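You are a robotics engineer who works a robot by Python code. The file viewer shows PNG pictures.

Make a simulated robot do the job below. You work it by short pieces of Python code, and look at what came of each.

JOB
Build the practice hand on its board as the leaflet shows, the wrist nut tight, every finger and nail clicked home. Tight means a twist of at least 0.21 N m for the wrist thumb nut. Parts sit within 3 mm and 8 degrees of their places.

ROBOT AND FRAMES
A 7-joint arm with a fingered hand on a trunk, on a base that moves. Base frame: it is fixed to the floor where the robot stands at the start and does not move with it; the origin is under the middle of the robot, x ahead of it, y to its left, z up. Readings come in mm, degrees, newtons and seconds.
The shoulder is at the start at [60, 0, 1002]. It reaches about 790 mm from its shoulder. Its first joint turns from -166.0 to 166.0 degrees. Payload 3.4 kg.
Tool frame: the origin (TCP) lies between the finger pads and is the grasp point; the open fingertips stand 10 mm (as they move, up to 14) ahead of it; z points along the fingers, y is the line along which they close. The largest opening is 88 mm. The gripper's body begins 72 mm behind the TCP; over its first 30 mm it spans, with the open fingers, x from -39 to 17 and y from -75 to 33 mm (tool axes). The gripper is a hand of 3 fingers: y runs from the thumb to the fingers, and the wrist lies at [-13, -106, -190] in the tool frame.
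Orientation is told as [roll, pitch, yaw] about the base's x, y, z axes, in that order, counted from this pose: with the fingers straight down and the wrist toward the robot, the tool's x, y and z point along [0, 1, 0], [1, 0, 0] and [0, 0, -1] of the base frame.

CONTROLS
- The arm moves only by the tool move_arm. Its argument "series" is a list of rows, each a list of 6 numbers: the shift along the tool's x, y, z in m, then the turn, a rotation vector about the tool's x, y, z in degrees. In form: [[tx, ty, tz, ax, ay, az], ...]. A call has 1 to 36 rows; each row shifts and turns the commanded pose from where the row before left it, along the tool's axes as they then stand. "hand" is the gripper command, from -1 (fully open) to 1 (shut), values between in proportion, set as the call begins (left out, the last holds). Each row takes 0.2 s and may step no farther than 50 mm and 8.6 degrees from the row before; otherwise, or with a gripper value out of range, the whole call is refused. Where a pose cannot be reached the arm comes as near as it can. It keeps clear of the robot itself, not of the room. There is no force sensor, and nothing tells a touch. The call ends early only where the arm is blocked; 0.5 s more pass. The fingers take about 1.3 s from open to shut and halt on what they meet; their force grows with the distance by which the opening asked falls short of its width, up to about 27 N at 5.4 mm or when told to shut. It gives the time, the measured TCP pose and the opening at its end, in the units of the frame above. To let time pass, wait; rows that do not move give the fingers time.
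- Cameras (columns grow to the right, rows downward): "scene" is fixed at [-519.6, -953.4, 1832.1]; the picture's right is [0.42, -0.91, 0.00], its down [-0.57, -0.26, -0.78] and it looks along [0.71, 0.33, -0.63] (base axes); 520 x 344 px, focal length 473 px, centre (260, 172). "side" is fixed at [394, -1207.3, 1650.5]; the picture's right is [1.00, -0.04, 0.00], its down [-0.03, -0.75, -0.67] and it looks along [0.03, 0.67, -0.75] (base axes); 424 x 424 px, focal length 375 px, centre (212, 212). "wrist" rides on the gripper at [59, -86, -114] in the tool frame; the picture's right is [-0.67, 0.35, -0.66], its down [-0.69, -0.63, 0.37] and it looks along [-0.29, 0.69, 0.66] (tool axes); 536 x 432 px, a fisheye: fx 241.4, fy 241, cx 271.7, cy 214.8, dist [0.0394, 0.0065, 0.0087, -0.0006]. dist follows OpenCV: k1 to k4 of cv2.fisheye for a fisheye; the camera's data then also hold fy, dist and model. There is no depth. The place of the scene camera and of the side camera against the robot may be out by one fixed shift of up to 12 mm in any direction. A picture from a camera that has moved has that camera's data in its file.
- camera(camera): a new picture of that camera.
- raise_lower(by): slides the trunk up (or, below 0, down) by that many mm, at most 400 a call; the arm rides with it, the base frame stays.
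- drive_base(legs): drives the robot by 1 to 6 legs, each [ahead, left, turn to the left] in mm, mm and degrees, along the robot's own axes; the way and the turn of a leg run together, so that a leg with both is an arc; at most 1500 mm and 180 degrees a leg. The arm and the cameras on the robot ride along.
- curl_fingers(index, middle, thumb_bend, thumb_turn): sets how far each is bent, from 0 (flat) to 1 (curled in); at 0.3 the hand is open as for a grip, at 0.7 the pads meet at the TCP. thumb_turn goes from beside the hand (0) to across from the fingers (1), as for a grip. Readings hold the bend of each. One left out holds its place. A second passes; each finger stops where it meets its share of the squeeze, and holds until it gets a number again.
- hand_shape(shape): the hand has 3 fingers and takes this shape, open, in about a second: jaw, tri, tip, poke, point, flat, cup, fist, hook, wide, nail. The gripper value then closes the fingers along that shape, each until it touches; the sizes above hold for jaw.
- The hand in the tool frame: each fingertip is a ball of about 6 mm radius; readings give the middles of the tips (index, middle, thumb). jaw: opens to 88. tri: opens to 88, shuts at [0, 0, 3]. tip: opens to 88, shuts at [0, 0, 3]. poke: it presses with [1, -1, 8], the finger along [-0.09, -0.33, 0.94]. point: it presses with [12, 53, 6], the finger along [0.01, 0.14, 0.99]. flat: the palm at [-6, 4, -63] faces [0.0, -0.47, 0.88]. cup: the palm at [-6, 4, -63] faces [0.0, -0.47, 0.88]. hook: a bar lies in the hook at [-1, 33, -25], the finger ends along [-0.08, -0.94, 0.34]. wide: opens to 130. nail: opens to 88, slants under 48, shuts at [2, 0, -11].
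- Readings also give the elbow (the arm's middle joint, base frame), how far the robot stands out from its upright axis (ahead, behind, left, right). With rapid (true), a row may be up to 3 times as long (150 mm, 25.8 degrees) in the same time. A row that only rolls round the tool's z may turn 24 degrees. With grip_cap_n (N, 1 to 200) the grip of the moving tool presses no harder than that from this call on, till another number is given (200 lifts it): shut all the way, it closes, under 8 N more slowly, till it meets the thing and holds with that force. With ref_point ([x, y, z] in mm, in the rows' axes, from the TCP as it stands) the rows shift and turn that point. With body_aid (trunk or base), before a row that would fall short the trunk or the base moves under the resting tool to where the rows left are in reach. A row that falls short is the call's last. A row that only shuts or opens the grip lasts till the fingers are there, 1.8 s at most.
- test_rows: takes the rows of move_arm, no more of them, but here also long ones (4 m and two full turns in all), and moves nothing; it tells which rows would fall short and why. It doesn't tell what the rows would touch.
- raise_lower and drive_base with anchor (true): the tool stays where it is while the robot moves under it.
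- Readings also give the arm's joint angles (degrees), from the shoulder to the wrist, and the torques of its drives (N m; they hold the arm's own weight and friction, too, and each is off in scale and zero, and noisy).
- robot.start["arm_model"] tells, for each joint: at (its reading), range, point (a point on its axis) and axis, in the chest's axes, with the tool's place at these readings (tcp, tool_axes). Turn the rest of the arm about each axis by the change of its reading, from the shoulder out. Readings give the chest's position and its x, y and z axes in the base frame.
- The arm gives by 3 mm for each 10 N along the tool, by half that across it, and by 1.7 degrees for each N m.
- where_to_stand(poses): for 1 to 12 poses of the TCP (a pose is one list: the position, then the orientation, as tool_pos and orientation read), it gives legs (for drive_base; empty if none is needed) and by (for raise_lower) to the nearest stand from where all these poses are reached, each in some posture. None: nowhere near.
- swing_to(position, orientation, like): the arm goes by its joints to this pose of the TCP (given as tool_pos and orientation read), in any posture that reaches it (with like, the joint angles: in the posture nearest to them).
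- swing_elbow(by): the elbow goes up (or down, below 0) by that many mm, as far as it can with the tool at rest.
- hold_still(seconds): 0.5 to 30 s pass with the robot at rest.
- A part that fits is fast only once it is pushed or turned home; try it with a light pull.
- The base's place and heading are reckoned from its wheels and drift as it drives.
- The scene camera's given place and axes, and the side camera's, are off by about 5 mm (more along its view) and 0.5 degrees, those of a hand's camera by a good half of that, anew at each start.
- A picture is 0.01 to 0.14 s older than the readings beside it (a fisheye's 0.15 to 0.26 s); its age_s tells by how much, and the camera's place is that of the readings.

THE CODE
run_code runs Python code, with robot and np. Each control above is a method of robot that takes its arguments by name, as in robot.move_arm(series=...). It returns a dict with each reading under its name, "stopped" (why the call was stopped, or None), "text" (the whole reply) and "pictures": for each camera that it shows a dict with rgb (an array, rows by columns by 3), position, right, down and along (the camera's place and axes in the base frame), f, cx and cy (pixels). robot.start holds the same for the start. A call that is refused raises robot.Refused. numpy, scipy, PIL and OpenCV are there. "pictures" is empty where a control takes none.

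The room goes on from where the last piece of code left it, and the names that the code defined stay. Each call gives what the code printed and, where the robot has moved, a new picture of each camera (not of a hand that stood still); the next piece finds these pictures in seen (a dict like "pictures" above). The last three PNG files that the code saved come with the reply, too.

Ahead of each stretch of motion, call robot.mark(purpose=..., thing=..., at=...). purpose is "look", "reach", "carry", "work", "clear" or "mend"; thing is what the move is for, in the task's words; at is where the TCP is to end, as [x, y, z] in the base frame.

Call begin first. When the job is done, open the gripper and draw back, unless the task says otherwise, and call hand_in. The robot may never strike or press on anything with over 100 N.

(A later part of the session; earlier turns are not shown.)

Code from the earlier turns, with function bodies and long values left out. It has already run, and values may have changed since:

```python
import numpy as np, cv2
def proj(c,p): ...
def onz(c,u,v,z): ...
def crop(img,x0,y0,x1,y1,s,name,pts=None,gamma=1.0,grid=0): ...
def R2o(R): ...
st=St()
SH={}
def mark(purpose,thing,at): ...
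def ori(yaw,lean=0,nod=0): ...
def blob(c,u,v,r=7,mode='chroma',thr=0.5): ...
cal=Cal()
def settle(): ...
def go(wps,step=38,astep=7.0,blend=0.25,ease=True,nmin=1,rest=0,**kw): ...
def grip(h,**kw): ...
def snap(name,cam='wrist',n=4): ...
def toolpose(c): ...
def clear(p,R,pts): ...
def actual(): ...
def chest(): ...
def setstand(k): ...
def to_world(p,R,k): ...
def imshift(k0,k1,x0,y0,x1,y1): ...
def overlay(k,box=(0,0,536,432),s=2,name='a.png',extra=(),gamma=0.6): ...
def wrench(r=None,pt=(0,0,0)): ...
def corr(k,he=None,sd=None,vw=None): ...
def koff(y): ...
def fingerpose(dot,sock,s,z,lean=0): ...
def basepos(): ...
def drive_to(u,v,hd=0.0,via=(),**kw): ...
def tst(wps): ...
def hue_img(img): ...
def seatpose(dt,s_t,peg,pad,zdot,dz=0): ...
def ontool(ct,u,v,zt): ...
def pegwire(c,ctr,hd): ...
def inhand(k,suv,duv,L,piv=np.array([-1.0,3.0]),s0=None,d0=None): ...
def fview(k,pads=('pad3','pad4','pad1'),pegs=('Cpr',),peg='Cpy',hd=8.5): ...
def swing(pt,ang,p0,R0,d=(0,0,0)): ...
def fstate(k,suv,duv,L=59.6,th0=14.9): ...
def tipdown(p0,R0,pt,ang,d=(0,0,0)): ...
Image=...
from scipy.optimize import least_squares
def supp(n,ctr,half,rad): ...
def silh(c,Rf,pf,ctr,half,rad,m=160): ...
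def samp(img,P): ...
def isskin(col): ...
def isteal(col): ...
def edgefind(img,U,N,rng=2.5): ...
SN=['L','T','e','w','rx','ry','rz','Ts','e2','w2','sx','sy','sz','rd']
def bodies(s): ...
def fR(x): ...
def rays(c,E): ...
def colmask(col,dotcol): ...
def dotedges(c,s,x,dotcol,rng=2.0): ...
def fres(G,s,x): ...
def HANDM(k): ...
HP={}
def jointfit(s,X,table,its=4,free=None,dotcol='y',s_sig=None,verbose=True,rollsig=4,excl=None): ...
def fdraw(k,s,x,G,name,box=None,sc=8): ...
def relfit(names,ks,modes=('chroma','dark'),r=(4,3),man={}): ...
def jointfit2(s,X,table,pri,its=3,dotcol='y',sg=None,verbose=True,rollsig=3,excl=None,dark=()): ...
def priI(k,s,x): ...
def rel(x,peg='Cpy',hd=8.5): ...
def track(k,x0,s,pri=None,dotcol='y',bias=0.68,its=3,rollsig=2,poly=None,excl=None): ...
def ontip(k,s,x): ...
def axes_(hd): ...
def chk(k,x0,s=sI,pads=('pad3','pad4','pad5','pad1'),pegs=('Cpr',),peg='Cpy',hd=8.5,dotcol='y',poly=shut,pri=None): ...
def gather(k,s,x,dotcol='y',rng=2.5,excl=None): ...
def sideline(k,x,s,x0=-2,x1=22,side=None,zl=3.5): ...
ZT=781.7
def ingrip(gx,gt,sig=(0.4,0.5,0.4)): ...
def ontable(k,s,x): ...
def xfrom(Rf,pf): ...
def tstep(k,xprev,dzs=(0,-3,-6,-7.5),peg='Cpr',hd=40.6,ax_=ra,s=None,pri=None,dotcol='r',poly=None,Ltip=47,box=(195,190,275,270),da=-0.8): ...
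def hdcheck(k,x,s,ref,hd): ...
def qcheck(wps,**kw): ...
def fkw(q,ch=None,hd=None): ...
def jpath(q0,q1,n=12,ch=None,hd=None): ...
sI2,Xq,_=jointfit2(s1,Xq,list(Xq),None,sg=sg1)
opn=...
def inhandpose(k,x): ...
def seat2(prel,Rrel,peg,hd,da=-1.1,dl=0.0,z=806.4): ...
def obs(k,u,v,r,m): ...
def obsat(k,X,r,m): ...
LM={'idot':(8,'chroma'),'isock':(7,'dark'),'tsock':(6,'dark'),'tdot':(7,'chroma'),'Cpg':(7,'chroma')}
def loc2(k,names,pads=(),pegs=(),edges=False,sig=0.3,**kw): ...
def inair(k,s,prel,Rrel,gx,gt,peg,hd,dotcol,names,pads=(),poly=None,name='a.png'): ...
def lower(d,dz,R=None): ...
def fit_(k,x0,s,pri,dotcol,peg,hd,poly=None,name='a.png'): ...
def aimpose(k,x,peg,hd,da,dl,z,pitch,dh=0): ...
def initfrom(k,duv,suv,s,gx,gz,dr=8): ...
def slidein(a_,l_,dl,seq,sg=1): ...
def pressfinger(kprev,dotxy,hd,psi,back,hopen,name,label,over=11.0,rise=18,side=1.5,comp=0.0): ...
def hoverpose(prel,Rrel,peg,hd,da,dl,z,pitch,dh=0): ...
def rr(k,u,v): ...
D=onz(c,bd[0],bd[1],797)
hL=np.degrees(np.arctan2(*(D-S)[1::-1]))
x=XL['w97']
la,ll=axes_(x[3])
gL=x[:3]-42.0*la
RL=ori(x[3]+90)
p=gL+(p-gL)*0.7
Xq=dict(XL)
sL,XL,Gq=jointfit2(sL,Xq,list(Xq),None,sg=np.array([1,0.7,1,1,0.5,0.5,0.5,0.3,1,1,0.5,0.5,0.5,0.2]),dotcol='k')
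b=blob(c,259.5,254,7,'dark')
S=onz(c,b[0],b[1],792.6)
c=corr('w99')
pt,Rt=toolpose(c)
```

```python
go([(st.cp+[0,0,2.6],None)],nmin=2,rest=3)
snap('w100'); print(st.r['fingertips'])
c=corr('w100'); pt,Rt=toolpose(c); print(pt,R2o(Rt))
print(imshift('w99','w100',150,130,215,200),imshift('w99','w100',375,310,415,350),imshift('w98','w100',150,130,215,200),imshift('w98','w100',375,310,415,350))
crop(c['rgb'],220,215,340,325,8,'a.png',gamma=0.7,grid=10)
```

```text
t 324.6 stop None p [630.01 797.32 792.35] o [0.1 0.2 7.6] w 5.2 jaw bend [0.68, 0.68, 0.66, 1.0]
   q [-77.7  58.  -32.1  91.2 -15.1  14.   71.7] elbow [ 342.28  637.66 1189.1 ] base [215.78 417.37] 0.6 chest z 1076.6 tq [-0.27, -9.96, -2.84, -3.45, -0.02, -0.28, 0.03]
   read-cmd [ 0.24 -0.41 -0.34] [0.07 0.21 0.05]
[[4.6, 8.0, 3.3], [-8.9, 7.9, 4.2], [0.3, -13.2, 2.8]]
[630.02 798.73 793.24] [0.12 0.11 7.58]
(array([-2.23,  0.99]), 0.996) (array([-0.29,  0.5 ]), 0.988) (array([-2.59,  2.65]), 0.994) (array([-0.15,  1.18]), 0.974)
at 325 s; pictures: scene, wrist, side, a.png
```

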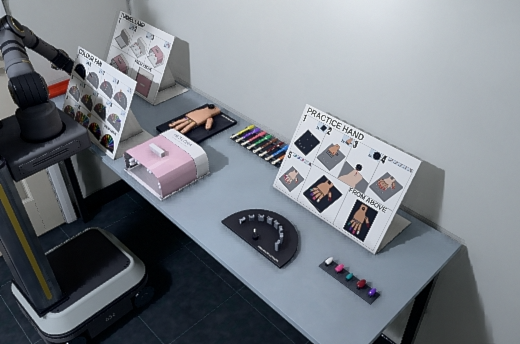

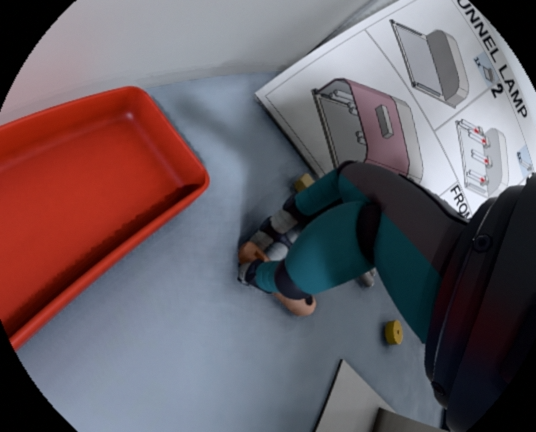

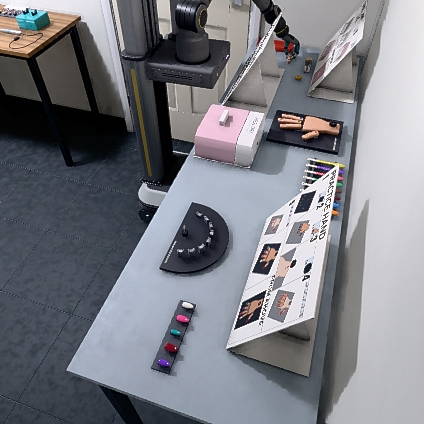

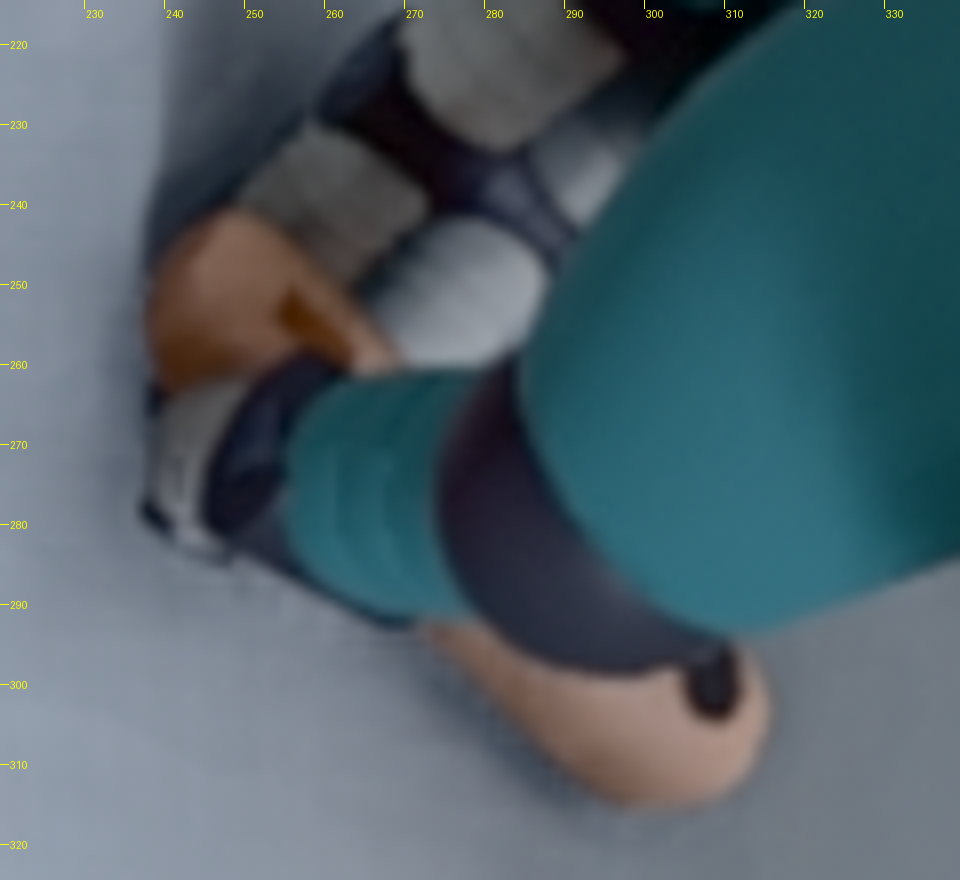

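```python
HP['w100']=[[(236,266),(246,258),(262,257),(285,255),(320,270),(325,289),(311,296),(304,300),(296,301),(284,299),(270,295),(238,286)],[(248,238),(256,226),(275,226),(295,245),(285,262),(270,260),(262,250)]]
_gg=gather
def track2(k,x0,s,pri,duv=None,suv=None,dotcol='k',bias=0.0,its=4,rollsig=1.0,dsig=0.3,ssig=0.3):
    """as track, but with the dot and socket centres given by hand"""
    x=np.array(x0,float); c=corr(k)
    for it in range(its):
        G=gather(k,s,x,dotcol,rng=3.5 if it==0 else 2); G['De']=np.zeros((0,2)); G['sb']=None
        def f(x):
            r=fres(G,s,x); r=(r+bias/0.6)*0.6; Rf=fR(x); o=[r,[x[5]/rollsig],pri(k,s,x)]
            if duv is not None: o.append((np.array(proj(c,Rf@np.array([0,0,s[1]])+x[:3]))-duv)/dsig)
            if suv is not None: o.append((np.array(proj(c,Rf@np.array([s[0],0,s[7]])+x[:3]))-suv)/ssig)
            return np.concatenate(o)
        x=least_squares(f,x,loss='soft_l1',f_scale=1.5).x
    return x,G
crop(SH['w100']['rgb'],296,288,320,312,32,'c.png',gamma=0.7,grid=5)
for dz in (0,-0.6,-1.2):
    cal.view['w100']=np.array([0,0,dz,0,0,0.]); pt,Rt=toolpose(corr('w100'))
    x,G=track2('w100',np.array([629.8,755.3,ZT,-88,0,0]),sL,lambda k,s,x:[(x[2]-ZT)/0.05,x[4]/3],duv=(308.4,298.7),suv=(259.2,255.2))
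    print(dz,x.round(2),inhandpose('w100',x)[0])
fdraw('w100',sL,x,G,'a.png',sc=10)
```

```text
0 [631.45 752.92 781.72 -90.77   5.48   1.65] [-45.62  -4.6   11.43]
-0.6 [631.05 753.38 781.72 -90.17   4.76   1.66] [-45.12  -4.94  10.84]
-1.2 [630.1  754.23 781.71 -90.17   2.86   1.18] [-44.14  -5.77  10.25]
at 325 s; pictures: c.png, a.png
```

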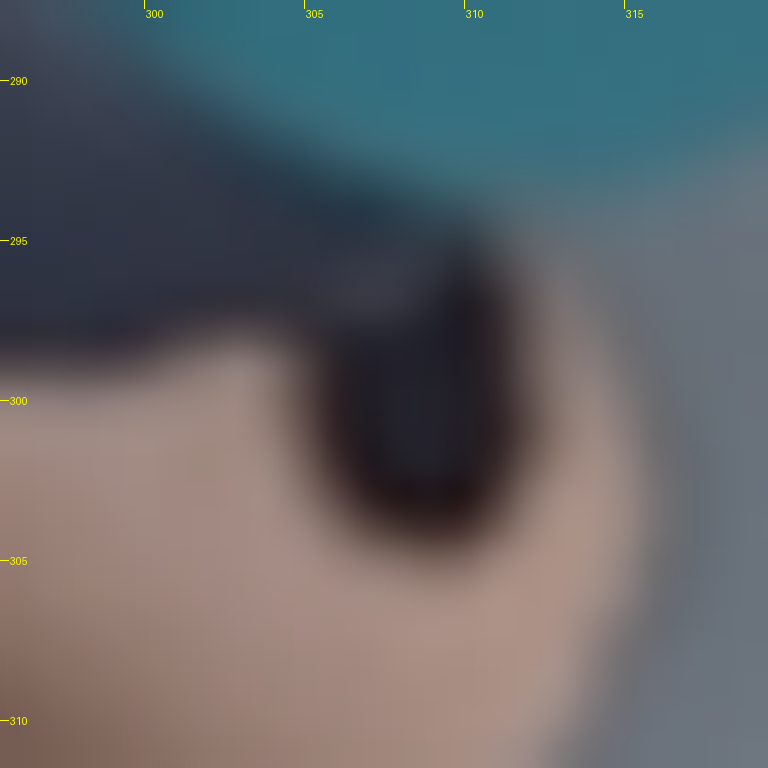

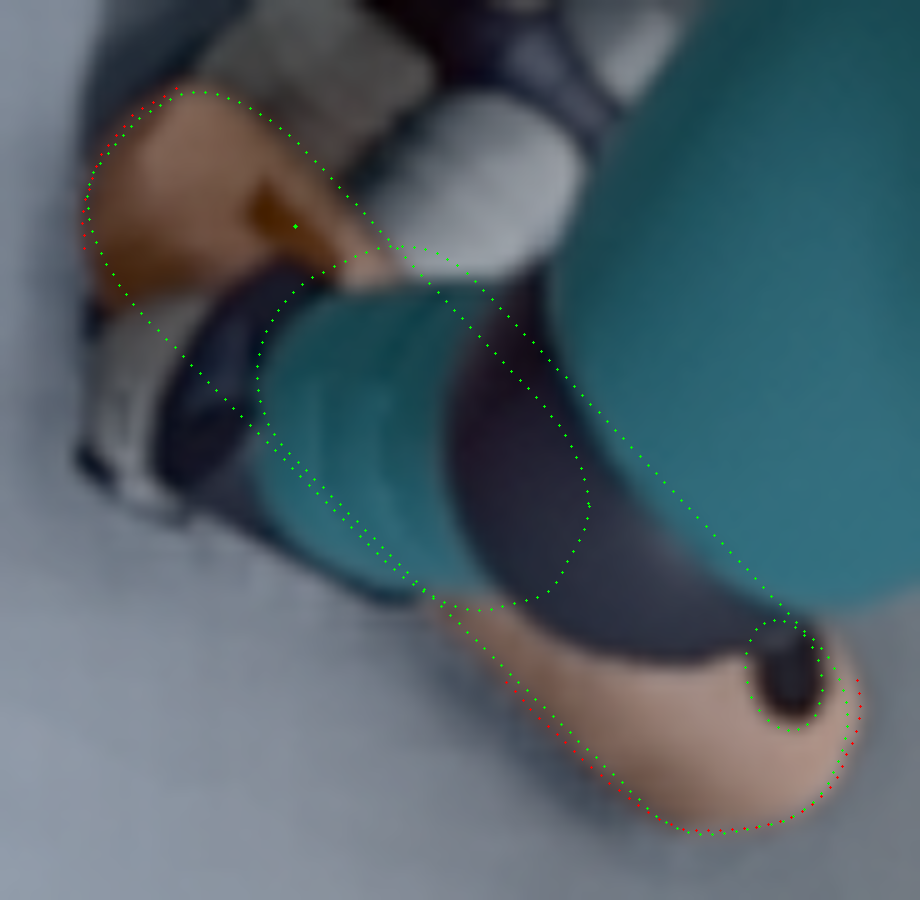

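```python
cal.view['w100']=np.array([0,0,-0.9,0,0,0.]); c=corr('w100'); pt,Rt=toolpose(c)
duv=np.array([308.3,299.3]); suv=np.array([259.0,255.0])
S=onz(c,*suv,ZT+11.1)
for T_ in (15,16,16.6,17.2):
    D=onz(c,*duv,ZT+T_); print(T_,np.linalg.norm((D-S)[:2]).round(2),Rt.T@(D-pt),Rt.T@(S-pt))
sL2=sL.copy(); sL2[1]=16.6; sL2[7]=11.1; x=np.array([629.5,754.5,ZT,-90,0,0])
for it in range(4):
    G=gather('w100',sL2,x,'k',rng=3 if it==0 else 2); G['De']=np.zeros((0,2)); G['sb']=None
    s00=sL2.copy() if it==0 else s00
    def f(z):
        s=z[:14]; x=np.r_[z[14:16],ZT,z[16],0,z[17]]; Rf=fR(x)
        return np.concatenate([fres(G,s,x)*0.6,(s-s00)/np.array([0.3,0.7,0.4,0.4,0.5,0.5,0.5,0.2,0.4,0.4,0.5,0.5,0.5,0.1]),(np.array(proj(c,Rf@np.array([0,0,s[1]])+x[:3]))-duv)/0.3,(np.array(proj(c,Rf@np.array([s[0],0,s[7]])+x[:3]))-suv)/0.4,[z[17]/2]])
    z=least_squares(f,np.r_[sL2,x[0],x[1],x[3],x[5]],loss='soft_l1').x; sL2=z[:14]; x=np.r_[z[14:16],ZT,z[16],0,z[17]]
print({n:round(float(v),1) for n,v in zip(SN,sL2)},x.round(2)); XL['w100']=x
prelL,RrelL=inhandpose('w100',x); gtL=prelL+RrelL@np.array([43,0,8.]); print(prelL,gtL)
fdraw('w100',sL2,x,G,'a.png',sc=10)
```

```text
15 45.58 [-44.    -4.4   -4.44] [ 1.44 -1.02 -0.45]
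16 44.7 [-43.06  -5.15  -5.44] [ 1.44 -1.02 -0.45]
16.6 44.18 [-42.49  -5.6   -6.04] [ 1.44 -1.02 -0.45]
17.2 43.67 [-41.92  -6.05  -6.64] [ 1.44 -1.02 -0.45]
{'L': 44.4, 'T': 16.5, 'e': 10.6, 'w': 7.8, 'rx': 6.6, 'ry': 6.7, 'rz': 5.1, 'Ts': 11.1, 'e2': 10.2, 'w2': 7.2, 'sx': 8.9, 'sy': 5.0, 'sz': 3.7, 'rd': 3.7} [630.56 755.58 781.7  -87.72   0.    -0.68]
[-42.87  -5.14  10.56] [-0.02 -1.27  2.65]
at 325 s; pictures: a.png
```

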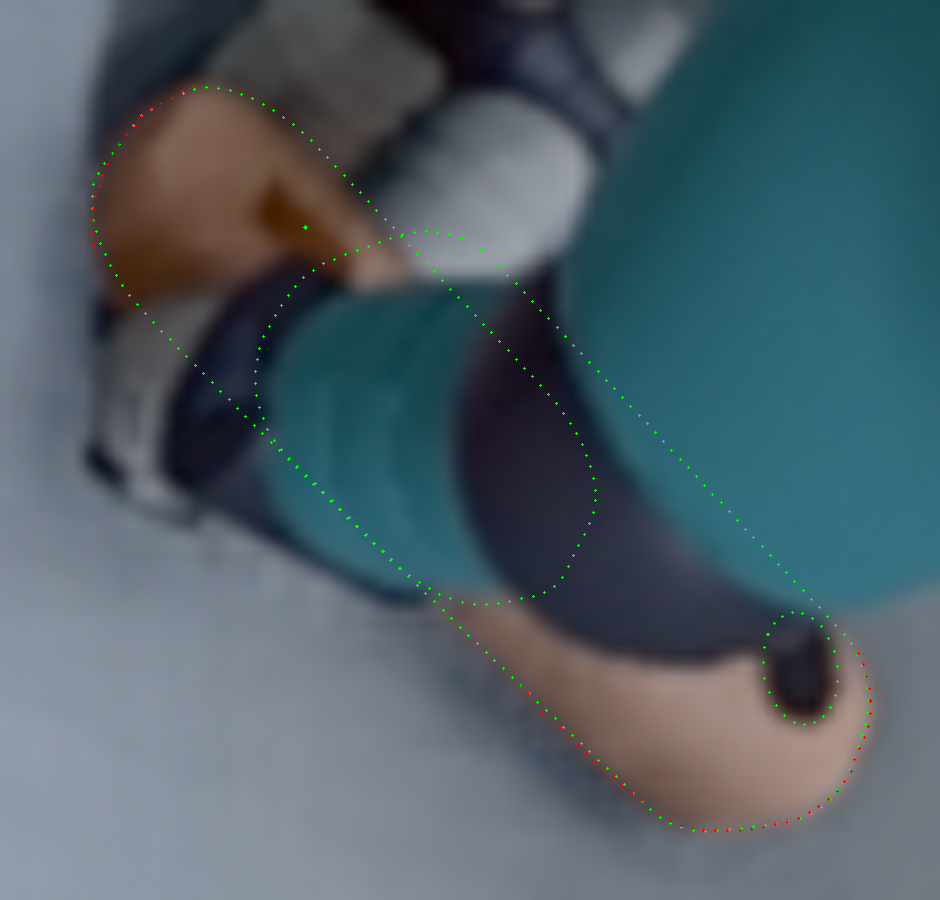

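```python
am=robot.start['arm_model']; print(am['range'])
p_,R_,pts_=fkw(st.q); print(pts_.round(0)); ch,hd=chest(); print(ch,basepos())
sh=pts_[1]; wr=pts_[5]; print('sh->wr',np.linalg.norm(wr-sh), R_.T@(wr-p_))
for q4 in (0,20,30,40,50,60,90):
    q=st.q.copy(); q[3]=q4; pp=fkw(q)[2]; print(q4,round(np.linalg.norm(pp[5]-pp[1])),end='; ')
print()
print(st.r['trunk travel left (down, up)'])
c=corr('w74'); NP={}
for n,(u,v) in dict(white=(39,347),pink=(97.5,354),teal=(151.8,362),red=(199.5,359),purple=(239.5,359)).items(): NP[n]=onz(c,u,v,800); print(n,NP[n].round(1))
def wristat(p,psi): return np.array(p)+ori(psi)@np.array([-13,-106,-190.])
tasks={'w pick':wristat(NP['white']+[0,0,3],-90),'p pick':wristat(NP['pink']+[0,0,3],-90),'t pick':wristat(NP['teal']+[0,0,3],-90),'u pick':wristat(NP['purple']+[0,0,3],-90),'r pick':wristat(NP['red']+[0,0,3],90),
 'w put':wristat([692,190,828],101),'p put':wristat([677,225,828],88.4),'u put':wristat([688,258,828],78.5),'t put':wristat([714,284,828],65),'r put':wristat([780,145,828],-49.4),'little':wristat([716,283,820],70),'lpress':wristat([751,267,830],65)}
for vb in (-120,-160,-190,-220):
    s_=np.array([270,vb,sh[2]]); print(vb,{k:int(np.linalg.norm(w-s_)) for k,w in tasks.items()})
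```

```text
[[-164.0, 164.0], [-84.0, 118.0], [-147.0, 147.0], [2.0, 147.0], [-164.0, 164.0], [-115.0, 115.0], [-172.0, 172.0]]
[[ 267.  418.  926.]
 [ 267.  418. 1079.]
 [ 280.  483. 1121.]
 [ 332.  645. 1193.]
 [ 399.  705. 1138.]
 [ 527.  772.  983.]
 [ 569.  778.  927.]]
[ 205.92  417.09 1078.85] (array([208.76, 421.06]), np.float64(0.6968331385144547))
sh->wr 449.85090950862076 [ -12.68 -105.94 -189.69]
0 571; 20 574; 30 569; 40 560; 50 547; 60 529; 90 454; 
[-550.0, 40.0]
white [ 594.7 -599.1  800. ]
pink [ 594.7 -635.9  800. ]
teal [ 591.2 -672.9  800. ]
red [ 592.9 -709.7  800. ]
purple [ 590.6 -746.4  800. ]
-120 {'w pick': 493, 'p pick': 522, 't pick': 549, 'u pick': 610, 'r pick': 777, 'w put': 504, 'p put': 484, 'u put': 495, 't put': 513, 'r put': 550, 'little': 521, 'lpress': 534}
-160 {'w pick': 464, 'p pick': 491, 't pick': 517, 'u pick': 576, 'r pick': 741, 'w put': 521, 'p put': 505, 'u put': 518, 't put': 538, 'r put': 575, 'little': 545, 'lpress': 556}
-190 {'w pick': 443, 'p pick': 469, 't pick': 494, 'u pick': 552, 'r pick': 715, 'w put': 536, 'p put': 522, 'u put': 536, 't put': 557, 'r put': 596, 'little': 564, 'lpress': 574}
-220 {'w pick': 423, 'p pick': 447, 't pick': 471, 'u pick': 527, 'r pick': 689, 'w put': 553, 'p put': 540, 'u put': 556, 't put': 578, 'r put': 616, 'little': 584, 'lpress': 593}
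at 325 s; pictures: none, as the robot has not moved
```

```python
sL=sL2; ka,kl=axes_(-24.9)
pH,RH=hoverpose(prelL,RrelL,'Cpk',-24.9,-3.8,0.9,12.5,6,dh=-0.5); print(pH,R2o(RH))
T=np.array([668,800,1040.]); W=[(st.cp+[0,0,40],None),(np.array([640,800,950]),None),(T,ori(14))]
s1_,q1=qcheck(W); print(s1_); d=np.r_[2,-140-basepos()[0][1],0]
cl=[round(clear(*fkw(q1,ch+d*t,hd))[0]) for t in np.linspace(0,1,16)]; print(cl)
W2=[(np.array([715,262,960]),ori(50)),(pH+[0,0,40],RH),(pH,RH)]
print(qcheck(W2,q=q1,ch=ch+d,hd=hd,p0=T+d,Ra=ori(14))[0])
if min(cl)>45:
    mark('carry','little finger',pH+[0,0,-8])
    go(W,step=30,quiet=True); actual()
    drive_to(211,-140,0.7); settle(); snap('w101'); print(st.r['fingertips'],st.r['width'])
    overlay('w101')
```

```text
[714.33 286.66 825.61] [-5.89  0.   69.9 ]
min clearance 40 ('wrist', 'fanleaf') at [630.0, 798.0, 806.0] | end 102 ('wrist', 'fanleaf') ik err 0.0 q [-66.  30. -25.  80. -12.  42.  41.] elbow [ 342.  555. 1290.]
[102, 83, 72, 71, 71, 71, 72, 72, 72, 72, 73, 73, 74, 74, 74, 82]
min clearance 22 ('cam', 'fanleaf') at [714.0, 269.0, 934.0] | end 58 ('cam', 'lamp') ik err 0.0 q [-28.  65.  20.  62.  -0.  21. -40.] elbow [ 482.  -13. 1160.]
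clearance now (np.float64(101.8435307118782), 'wrist', 'fanleaf')
t 330.2 stop None p [ 670.2   236.64 1038.35] o [-0.1  0.  13.9] w 5.1 jaw bend [0.69, 0.69, 0.66, 1.0]
   q [-65.1  29.8 -23.7  80.1 -12.5  41.5  41.3] elbow [ 351.84  -12.3  1284.6 ] base [ 214.03 -151.9 ] 0.2 chest z 1076.2 tq [-0.23, -9.79, -1.21, -5.59, -0.21, -0.36, 0.06]
   base now [ 207.98 -148.21] 0.2968331385144525
[[3.4, 7.8, 3.9], [-9.4, 6.6, 2.6], [-1.6, -13.3, 3.3]] 5.1
at 331 s; pictures: scene, wrist, side, a.png
```

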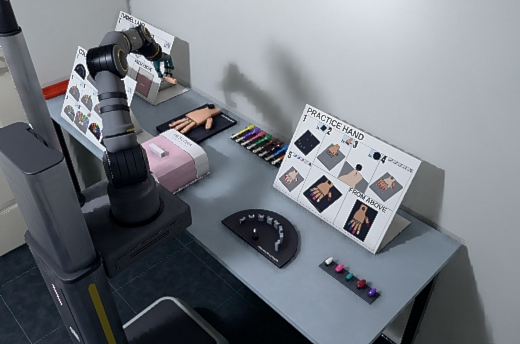

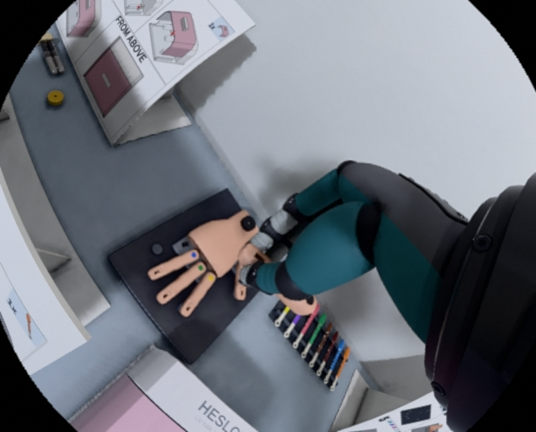

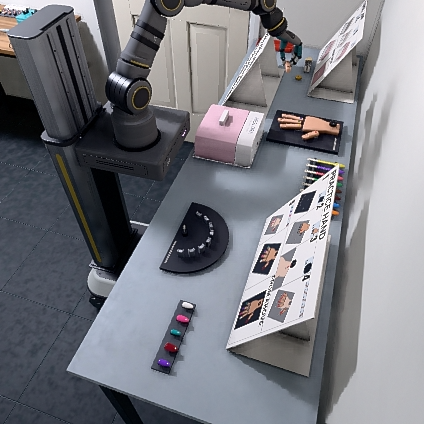

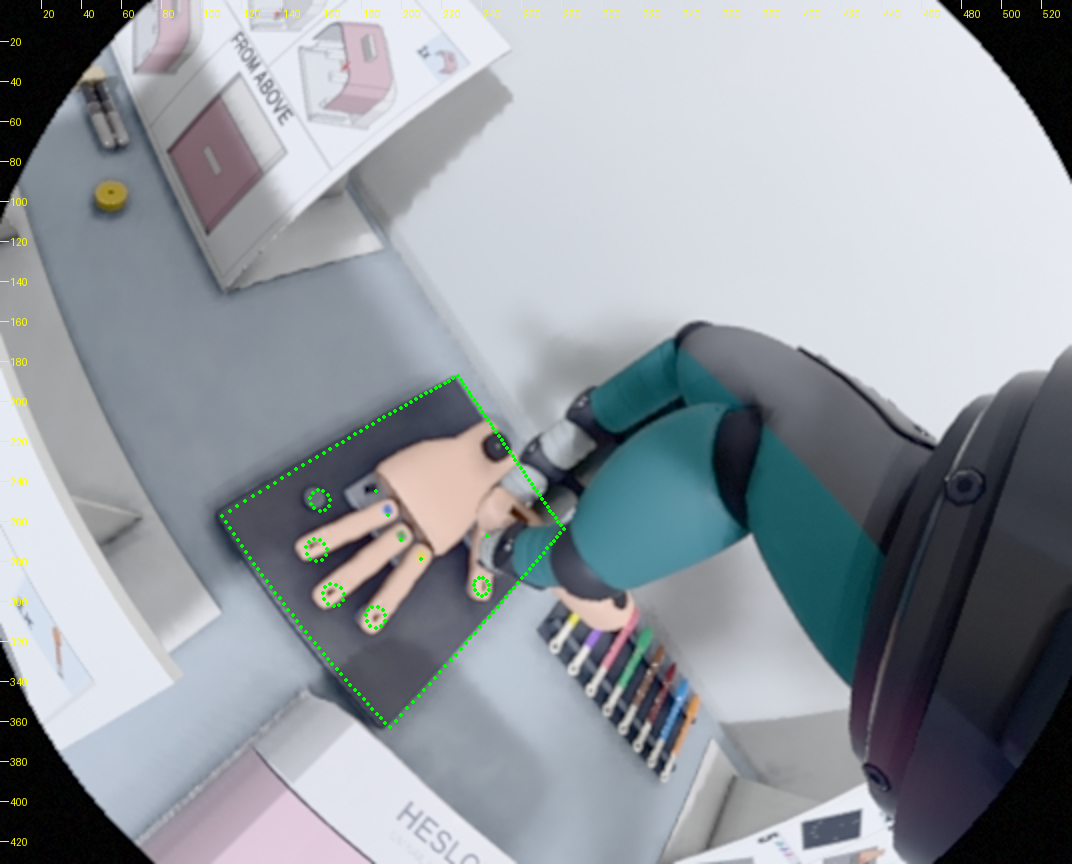

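```python
k='w101'
LMs=dict(LM)
for n in LM: LM[n]=(4,LM[n][1])
loc2(k,['isock','msock','rsock','mdot','rdot'],sxy=6,syaw=0.6,sz=0.8,edges=True)
setstand(k); LM.update(LMs)
SH[k]['cp']=st.cp.copy(); SH[k]['cR']=st.cR.copy()
print(basepos(),toolpose(corr(k))[0],st.cp)
W2=[(np.array([725,245,1005]),ori(58)),(pH+[3,-12,70],RH),(pH+[0,0,12],RH),(pH,RH)]
print(qcheck(W2)[0]); tst(W2)
crop(SH['w101']['rgb'],220,215,340,325,8,'a.png',gamma=0.7,grid=10)
```

```text
view w101 [ 3.48 -5.07 -1.51  0.06 -0.03  0.41] {'x': 0.15} edges 38 0.49 tool [ 673.97  232.75 1036.96] [ 0.04 -0.05 14.26]
  res {'isock': [0.15, 0.14], 'msock': [-0.13, 0.17], 'rsock': [-0.07, -0.04], 'mdot': [0.09, 0.13], 'rdot': [0.15, -0.01]}
stand 7 [ 0.41 -3.99  0.5 ]
(array([ 214.41, -155.79]), np.float64(0.7046182124954227)) [ 673.97  232.75 1036.96] [ 673.61  232.62 1037.55]
min clearance 43 ('cam', 'fanleaf') at [720.0, 263.0, 938.0] | end 58 ('cam', 'lamp') ik err 0.0 q [-31.  65.  16.  61.   6.  22. -42.] elbow [ 480.  -11. 1159.]
every row is in reach
at 331 s; pictures: scene, wrist, side, a.png
```

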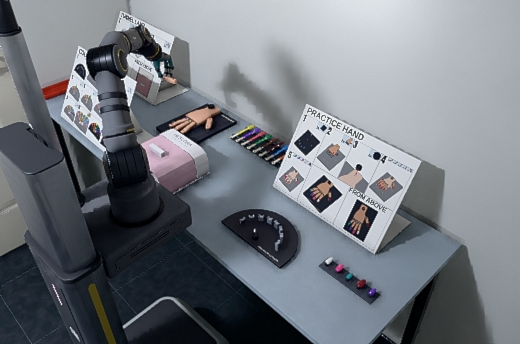

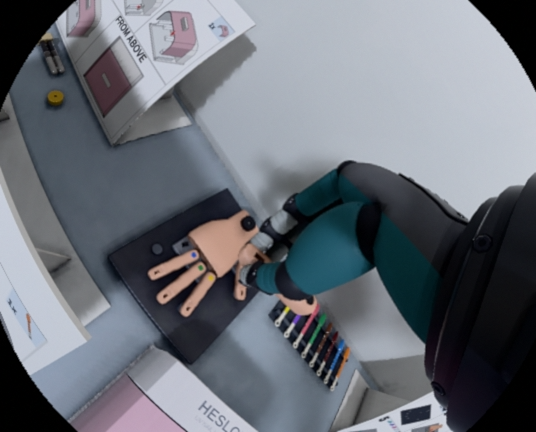

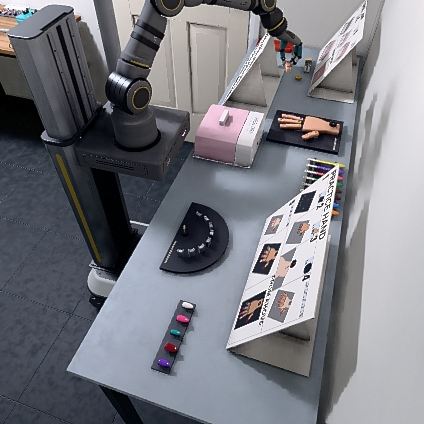

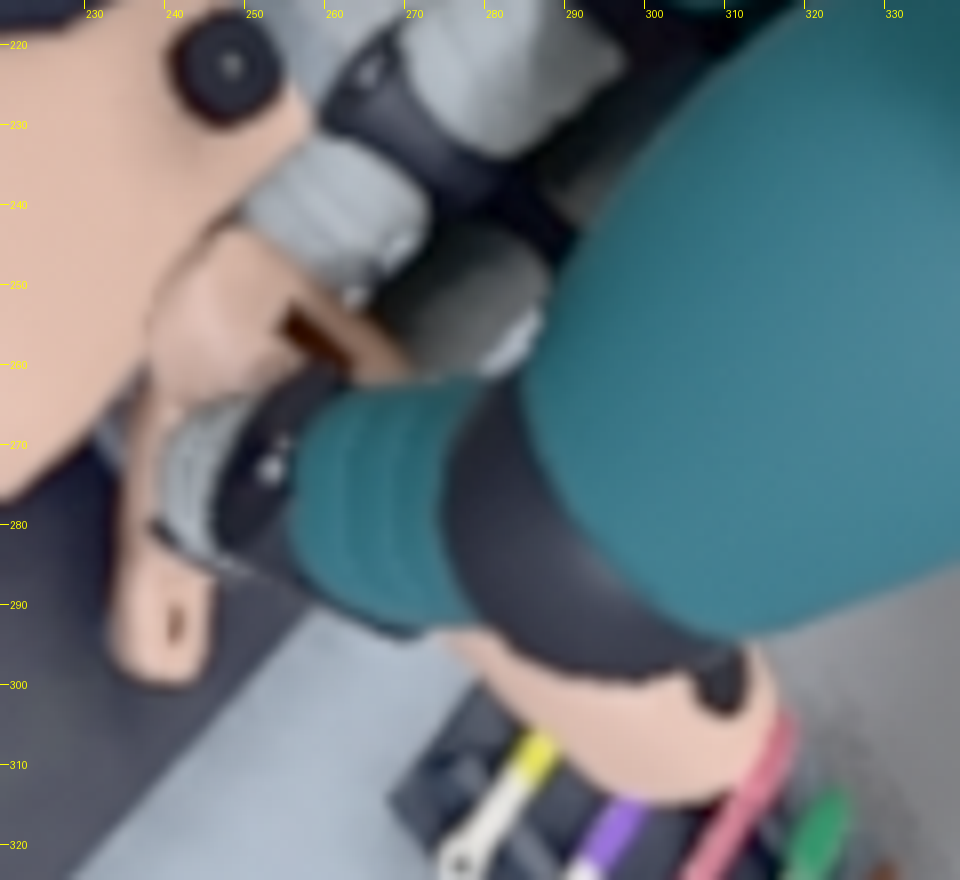

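```python
off=np.array([0.3,-0.6,1.0])
go([(np.array([725,245,1005]),ori(58)),(pH+off+[3,-12,70],RH),(pH+off+[0,0,12],RH),(pH+off,RH)],step=28,rest=4); actual()
snap('w102'); W0=wrench()[0]; print(st.r['fingertips'])
loc2('w102',['isock','msock','rsock','mdot','rdot'],sxy=2,syaw=0.2,sz=0.8)
c=corr('w102')
crop(c['rgb'],200,220,350,370,6,'a.png',gamma=0.6,grid=10,pts=pegwire(c,cal.X['Cpk'],-24.9))
crop(c['rgb'],296,288,320,312,32,'c.png',gamma=0.7,grid=5)
```

```text
t 335.3 stop None p [714.44 286.48 831.05] o [-5.8 -0.4 70. ] w 3.6 jaw bend [0.69, 0.7, 0.69, 1.0]
   q [-30.9  64.1  16.1  60.8   6.1  21.7 -42.3] elbow [ 480.41  -10.93 1159.7 ] base [ 213.97 -151.71] 0.2 chest z 1076.2 tq [-0.34, -13.56, 1.59, -4.83, 0.13, -0.47, 0.08]
   read-cmd [-0.19  0.42  4.44] [ 0.41 -0.06  0.11]
clearance now (np.float64(63.30857541301617), 'cam', 'lamp')
[[3.4, 7.8, 3.9], [-9.8, 7.5, 3.3], [-1.6, -13.3, 3.3]]
view w102 [ 0.39 -0.52 -2.06 -0.01  0.   -0.02] {'x': 0.24} edges 0  tool [715.57 287.67 830.3 ] [-5.81 -0.49 69.89]
  res {'isock': [0.38, -0.3], 'msock': [-0.19, -0.08], 'rsock': [-0.21, 0.07], 'mdot': [-0.03, 0.11], 'rdot': [0.1, 0.22]}
at 335 s; pictures: scene, wrist, side, a.png, c.png
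```

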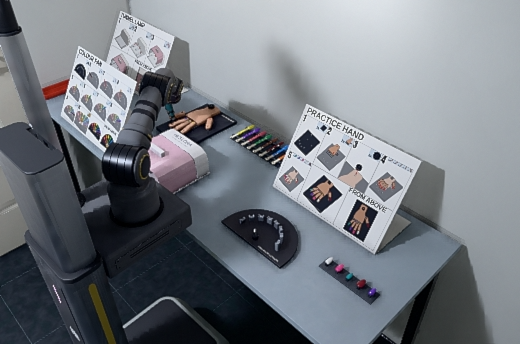

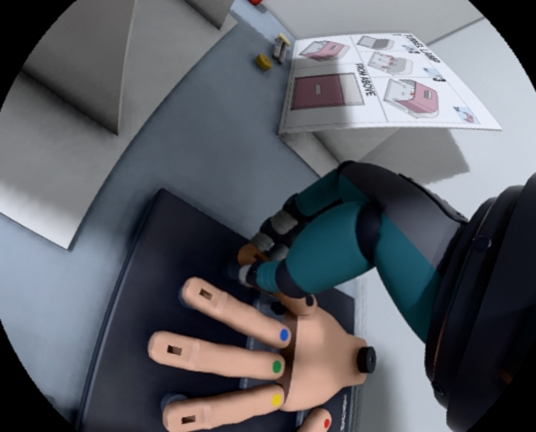

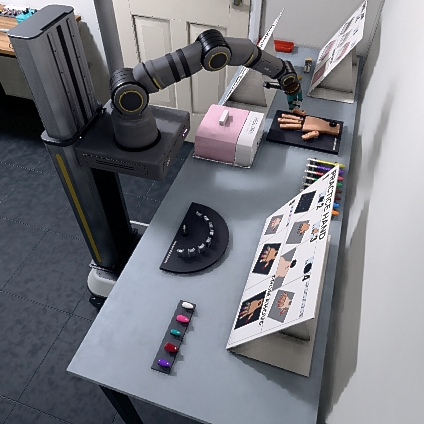

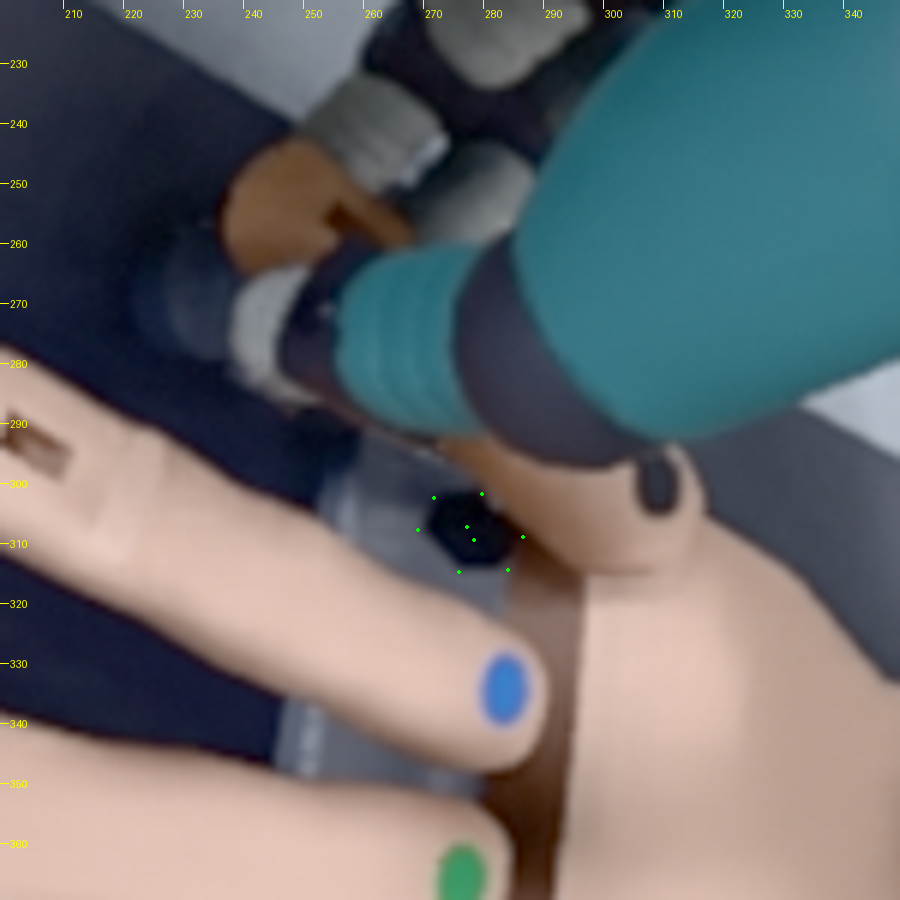

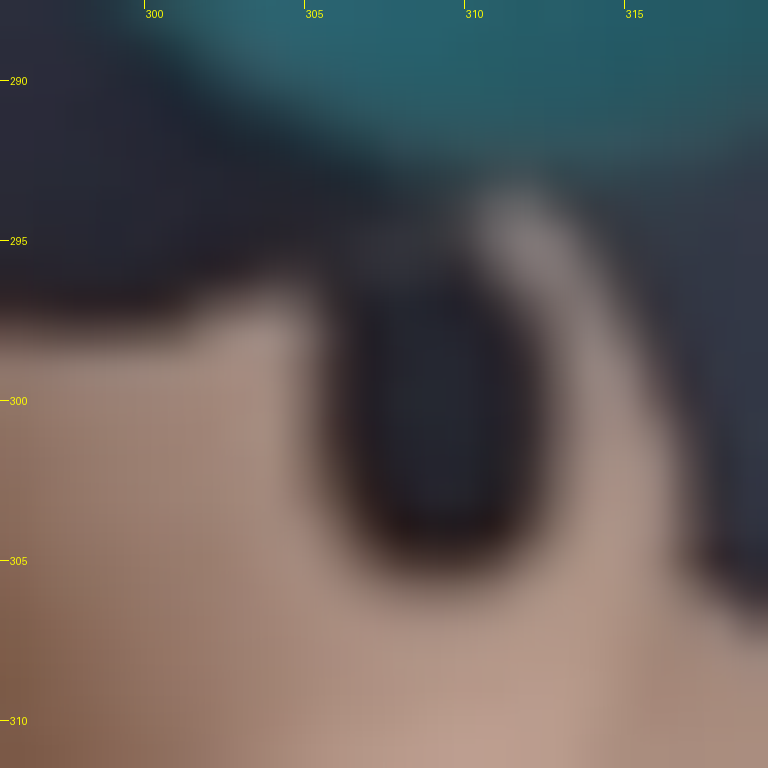

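```python
print(st.p, R2o(st.R), st.cp, st.r['opening'] if 'opening' in st.r else st.r.keys())
print(sL, gtL, prelL)
snap('w103')
print(SH['w103'].keys())
print(toolpose(corr('w102')), toolpose(corr('w103')))
crop(SH['w103']['rgb'],200,200,380,360,6,'a.png',gamma=0.7)
crop(SH['w102']['rgb'],200,200,380,360,6,'b.png',gamma=0.7)
Image.fromarray(SH['w103']['rgb'].astype(np.uint8)).resize((1072,864)).save('c.png')
print(LM.keys(), cal.X.keys())
```

```text
[714.44 286.48 831.05] [-5.8 -0.4 70. ] [714.63 286.06 826.61] dict_keys(['stopped', 'text', 'time_s', 'tool_pos', 'orientation', 'width', 'shape', 'bend', 'fingertips', 'joint angles', 'joint torques', 'elbow', "joints allow a turn about the tool's z of", 'trunk travel left (down, up)', 'robot x, y, heading', 'stands out', 'chest position', 'chest axes', 'pictures'])
[44.45 16.49 10.56  7.83  6.56  6.71  5.15 11.13 10.2   7.18  8.92  4.96  3.66  3.73] [-0.02 -1.27  2.65] [-42.87  -5.14  10.56]
dict_keys(['position', 'right', 'down', 'along', 'f', 'cx', 'cy', 'fy', 'dist', 'model', 'age_s', 'rgb', 'p', 'R', 'r', 'cp', 'cR', 'given', 'fp', 'fR'])
(array([715.57, 287.67, 830.3 ]), array([[-0.93,  0.34,  0.1 ],
       [ 0.34,  0.94, -0.03],
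       [-0.1 ,  0.01, -0.99]])) (array([715.16, 288.25, 832.38]), array([[-0.93,  0.34,  0.1 ],
       [ 0.34,  0.94, -0.03],
       [-0.1 ,  0.01, -0.99]]))
dict_keys(['idot', 'isock', 'tsock', 'tdot', 'Cpg', 'msock', 'mdot', 'rsock', 'rdot']) dict_keys(['Apk', 'Apb', 'Apg', 'Apy', 'Apr', 'Aph', 'Atr', 'fanc', 'lampb', 'lamph', 'boardrb', 'boardlb', 'bpin', 'Anut', 'Ats', 'Ais', 'Aid', 'Ard', 'swo', 'swy', 'tunr', 'fanr', 'leafl', 'leafb', 'Aplr', 'Apll', 'Atab', 'stripc', 'fanpost', 'pad5', 'pad4', 'pad3', 'pad2', 'pad1', 'boardlf', 'btop', 'tunb', 'ynut', 'Bpk', 'Bpb', 'Bpg', 'Bpy', 'Bpr', 'Bph', 'Cpk', 'Cpb', 'Cpg', 'Cpy', 'Cpr', 'Cph', 'idot', 'isock', 'tsock', 'tdot', 'msock', 'mdot', 'rsock', 'rdot'])
at 335 s; pictures: a.png, b.png, c.png
```

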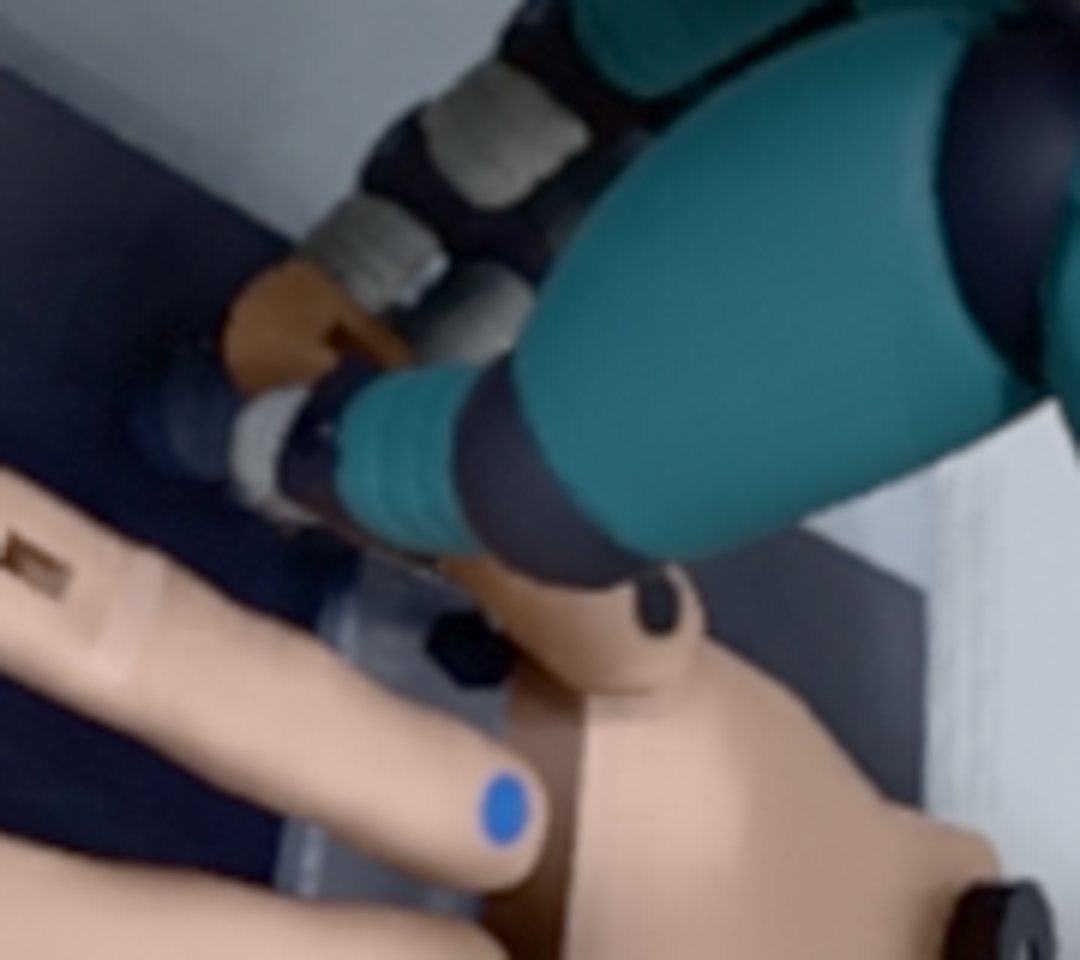

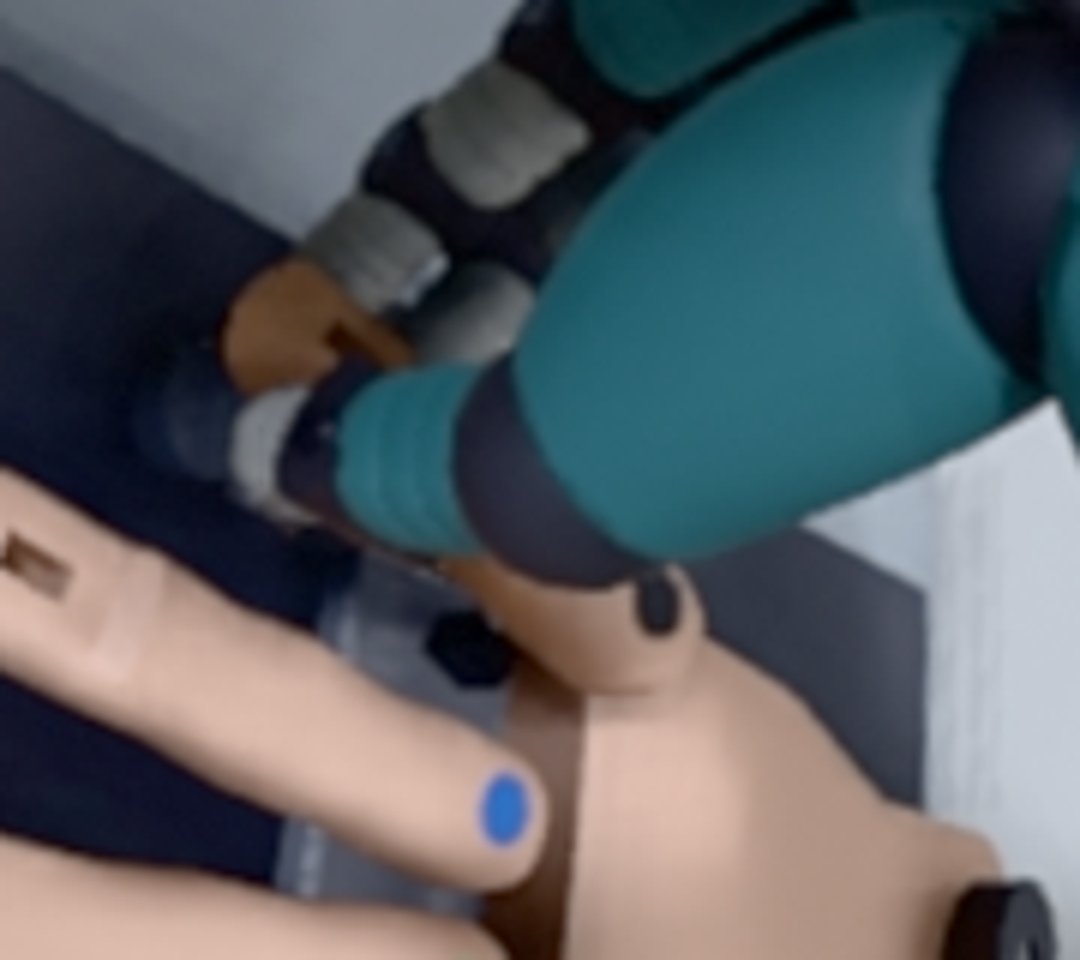

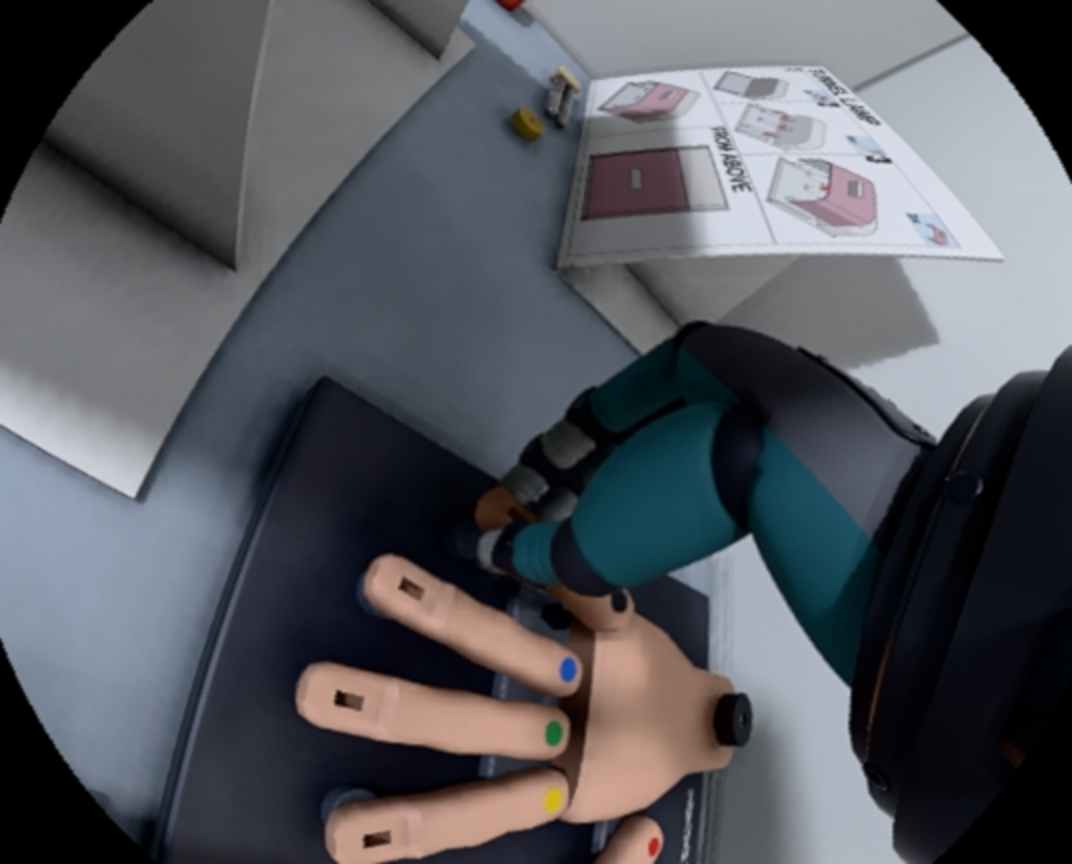

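```python
k='w102'; HP[k]=HP['w100']
p,R=toolpose(corr(k)); x0=xfrom(R@RrelL,p+R@prelL)
print('x0',rel(x0,'Cpk',-24.9))
c=corr(k)
d=blob(c,309,300,5,'k') if False else None
for duv,suv in [((309.0,300.1),(259.5,257)),((309.0,300.1),None)]:
    x,G=track2(k,x0,sL,ingrip(43,gtL),duv=np.array(duv),suv=None if suv is None else np.array(suv),bias=0.6)
    print(rel(x,'Cpk',-24.9), inhandpose(k,x)[0])
fdraw(k,sL,x,G,'a.png',sc=9)
xL=x
w=pegwire(c,cal.X['Cpk'],-24.9); print(cal.X['Cpk'])
crop(c['rgb'],260,290,300,325,24,'b.png',pts=w,gamma=0.45)
```

```text
x0 [-3.12  2.38 17.09 -0.59  5.85 -1.82]
[-2.19  2.98 16.79  0.96  5.43 -1.54] [-43.8   -4.62  10.96]
[-2.17  3.01 16.74  0.78  5.28 -1.47] [-43.83  -4.59  11.02]
[756.7  264.39 810.86]
at 335 s; pictures: a.png, b.png
```

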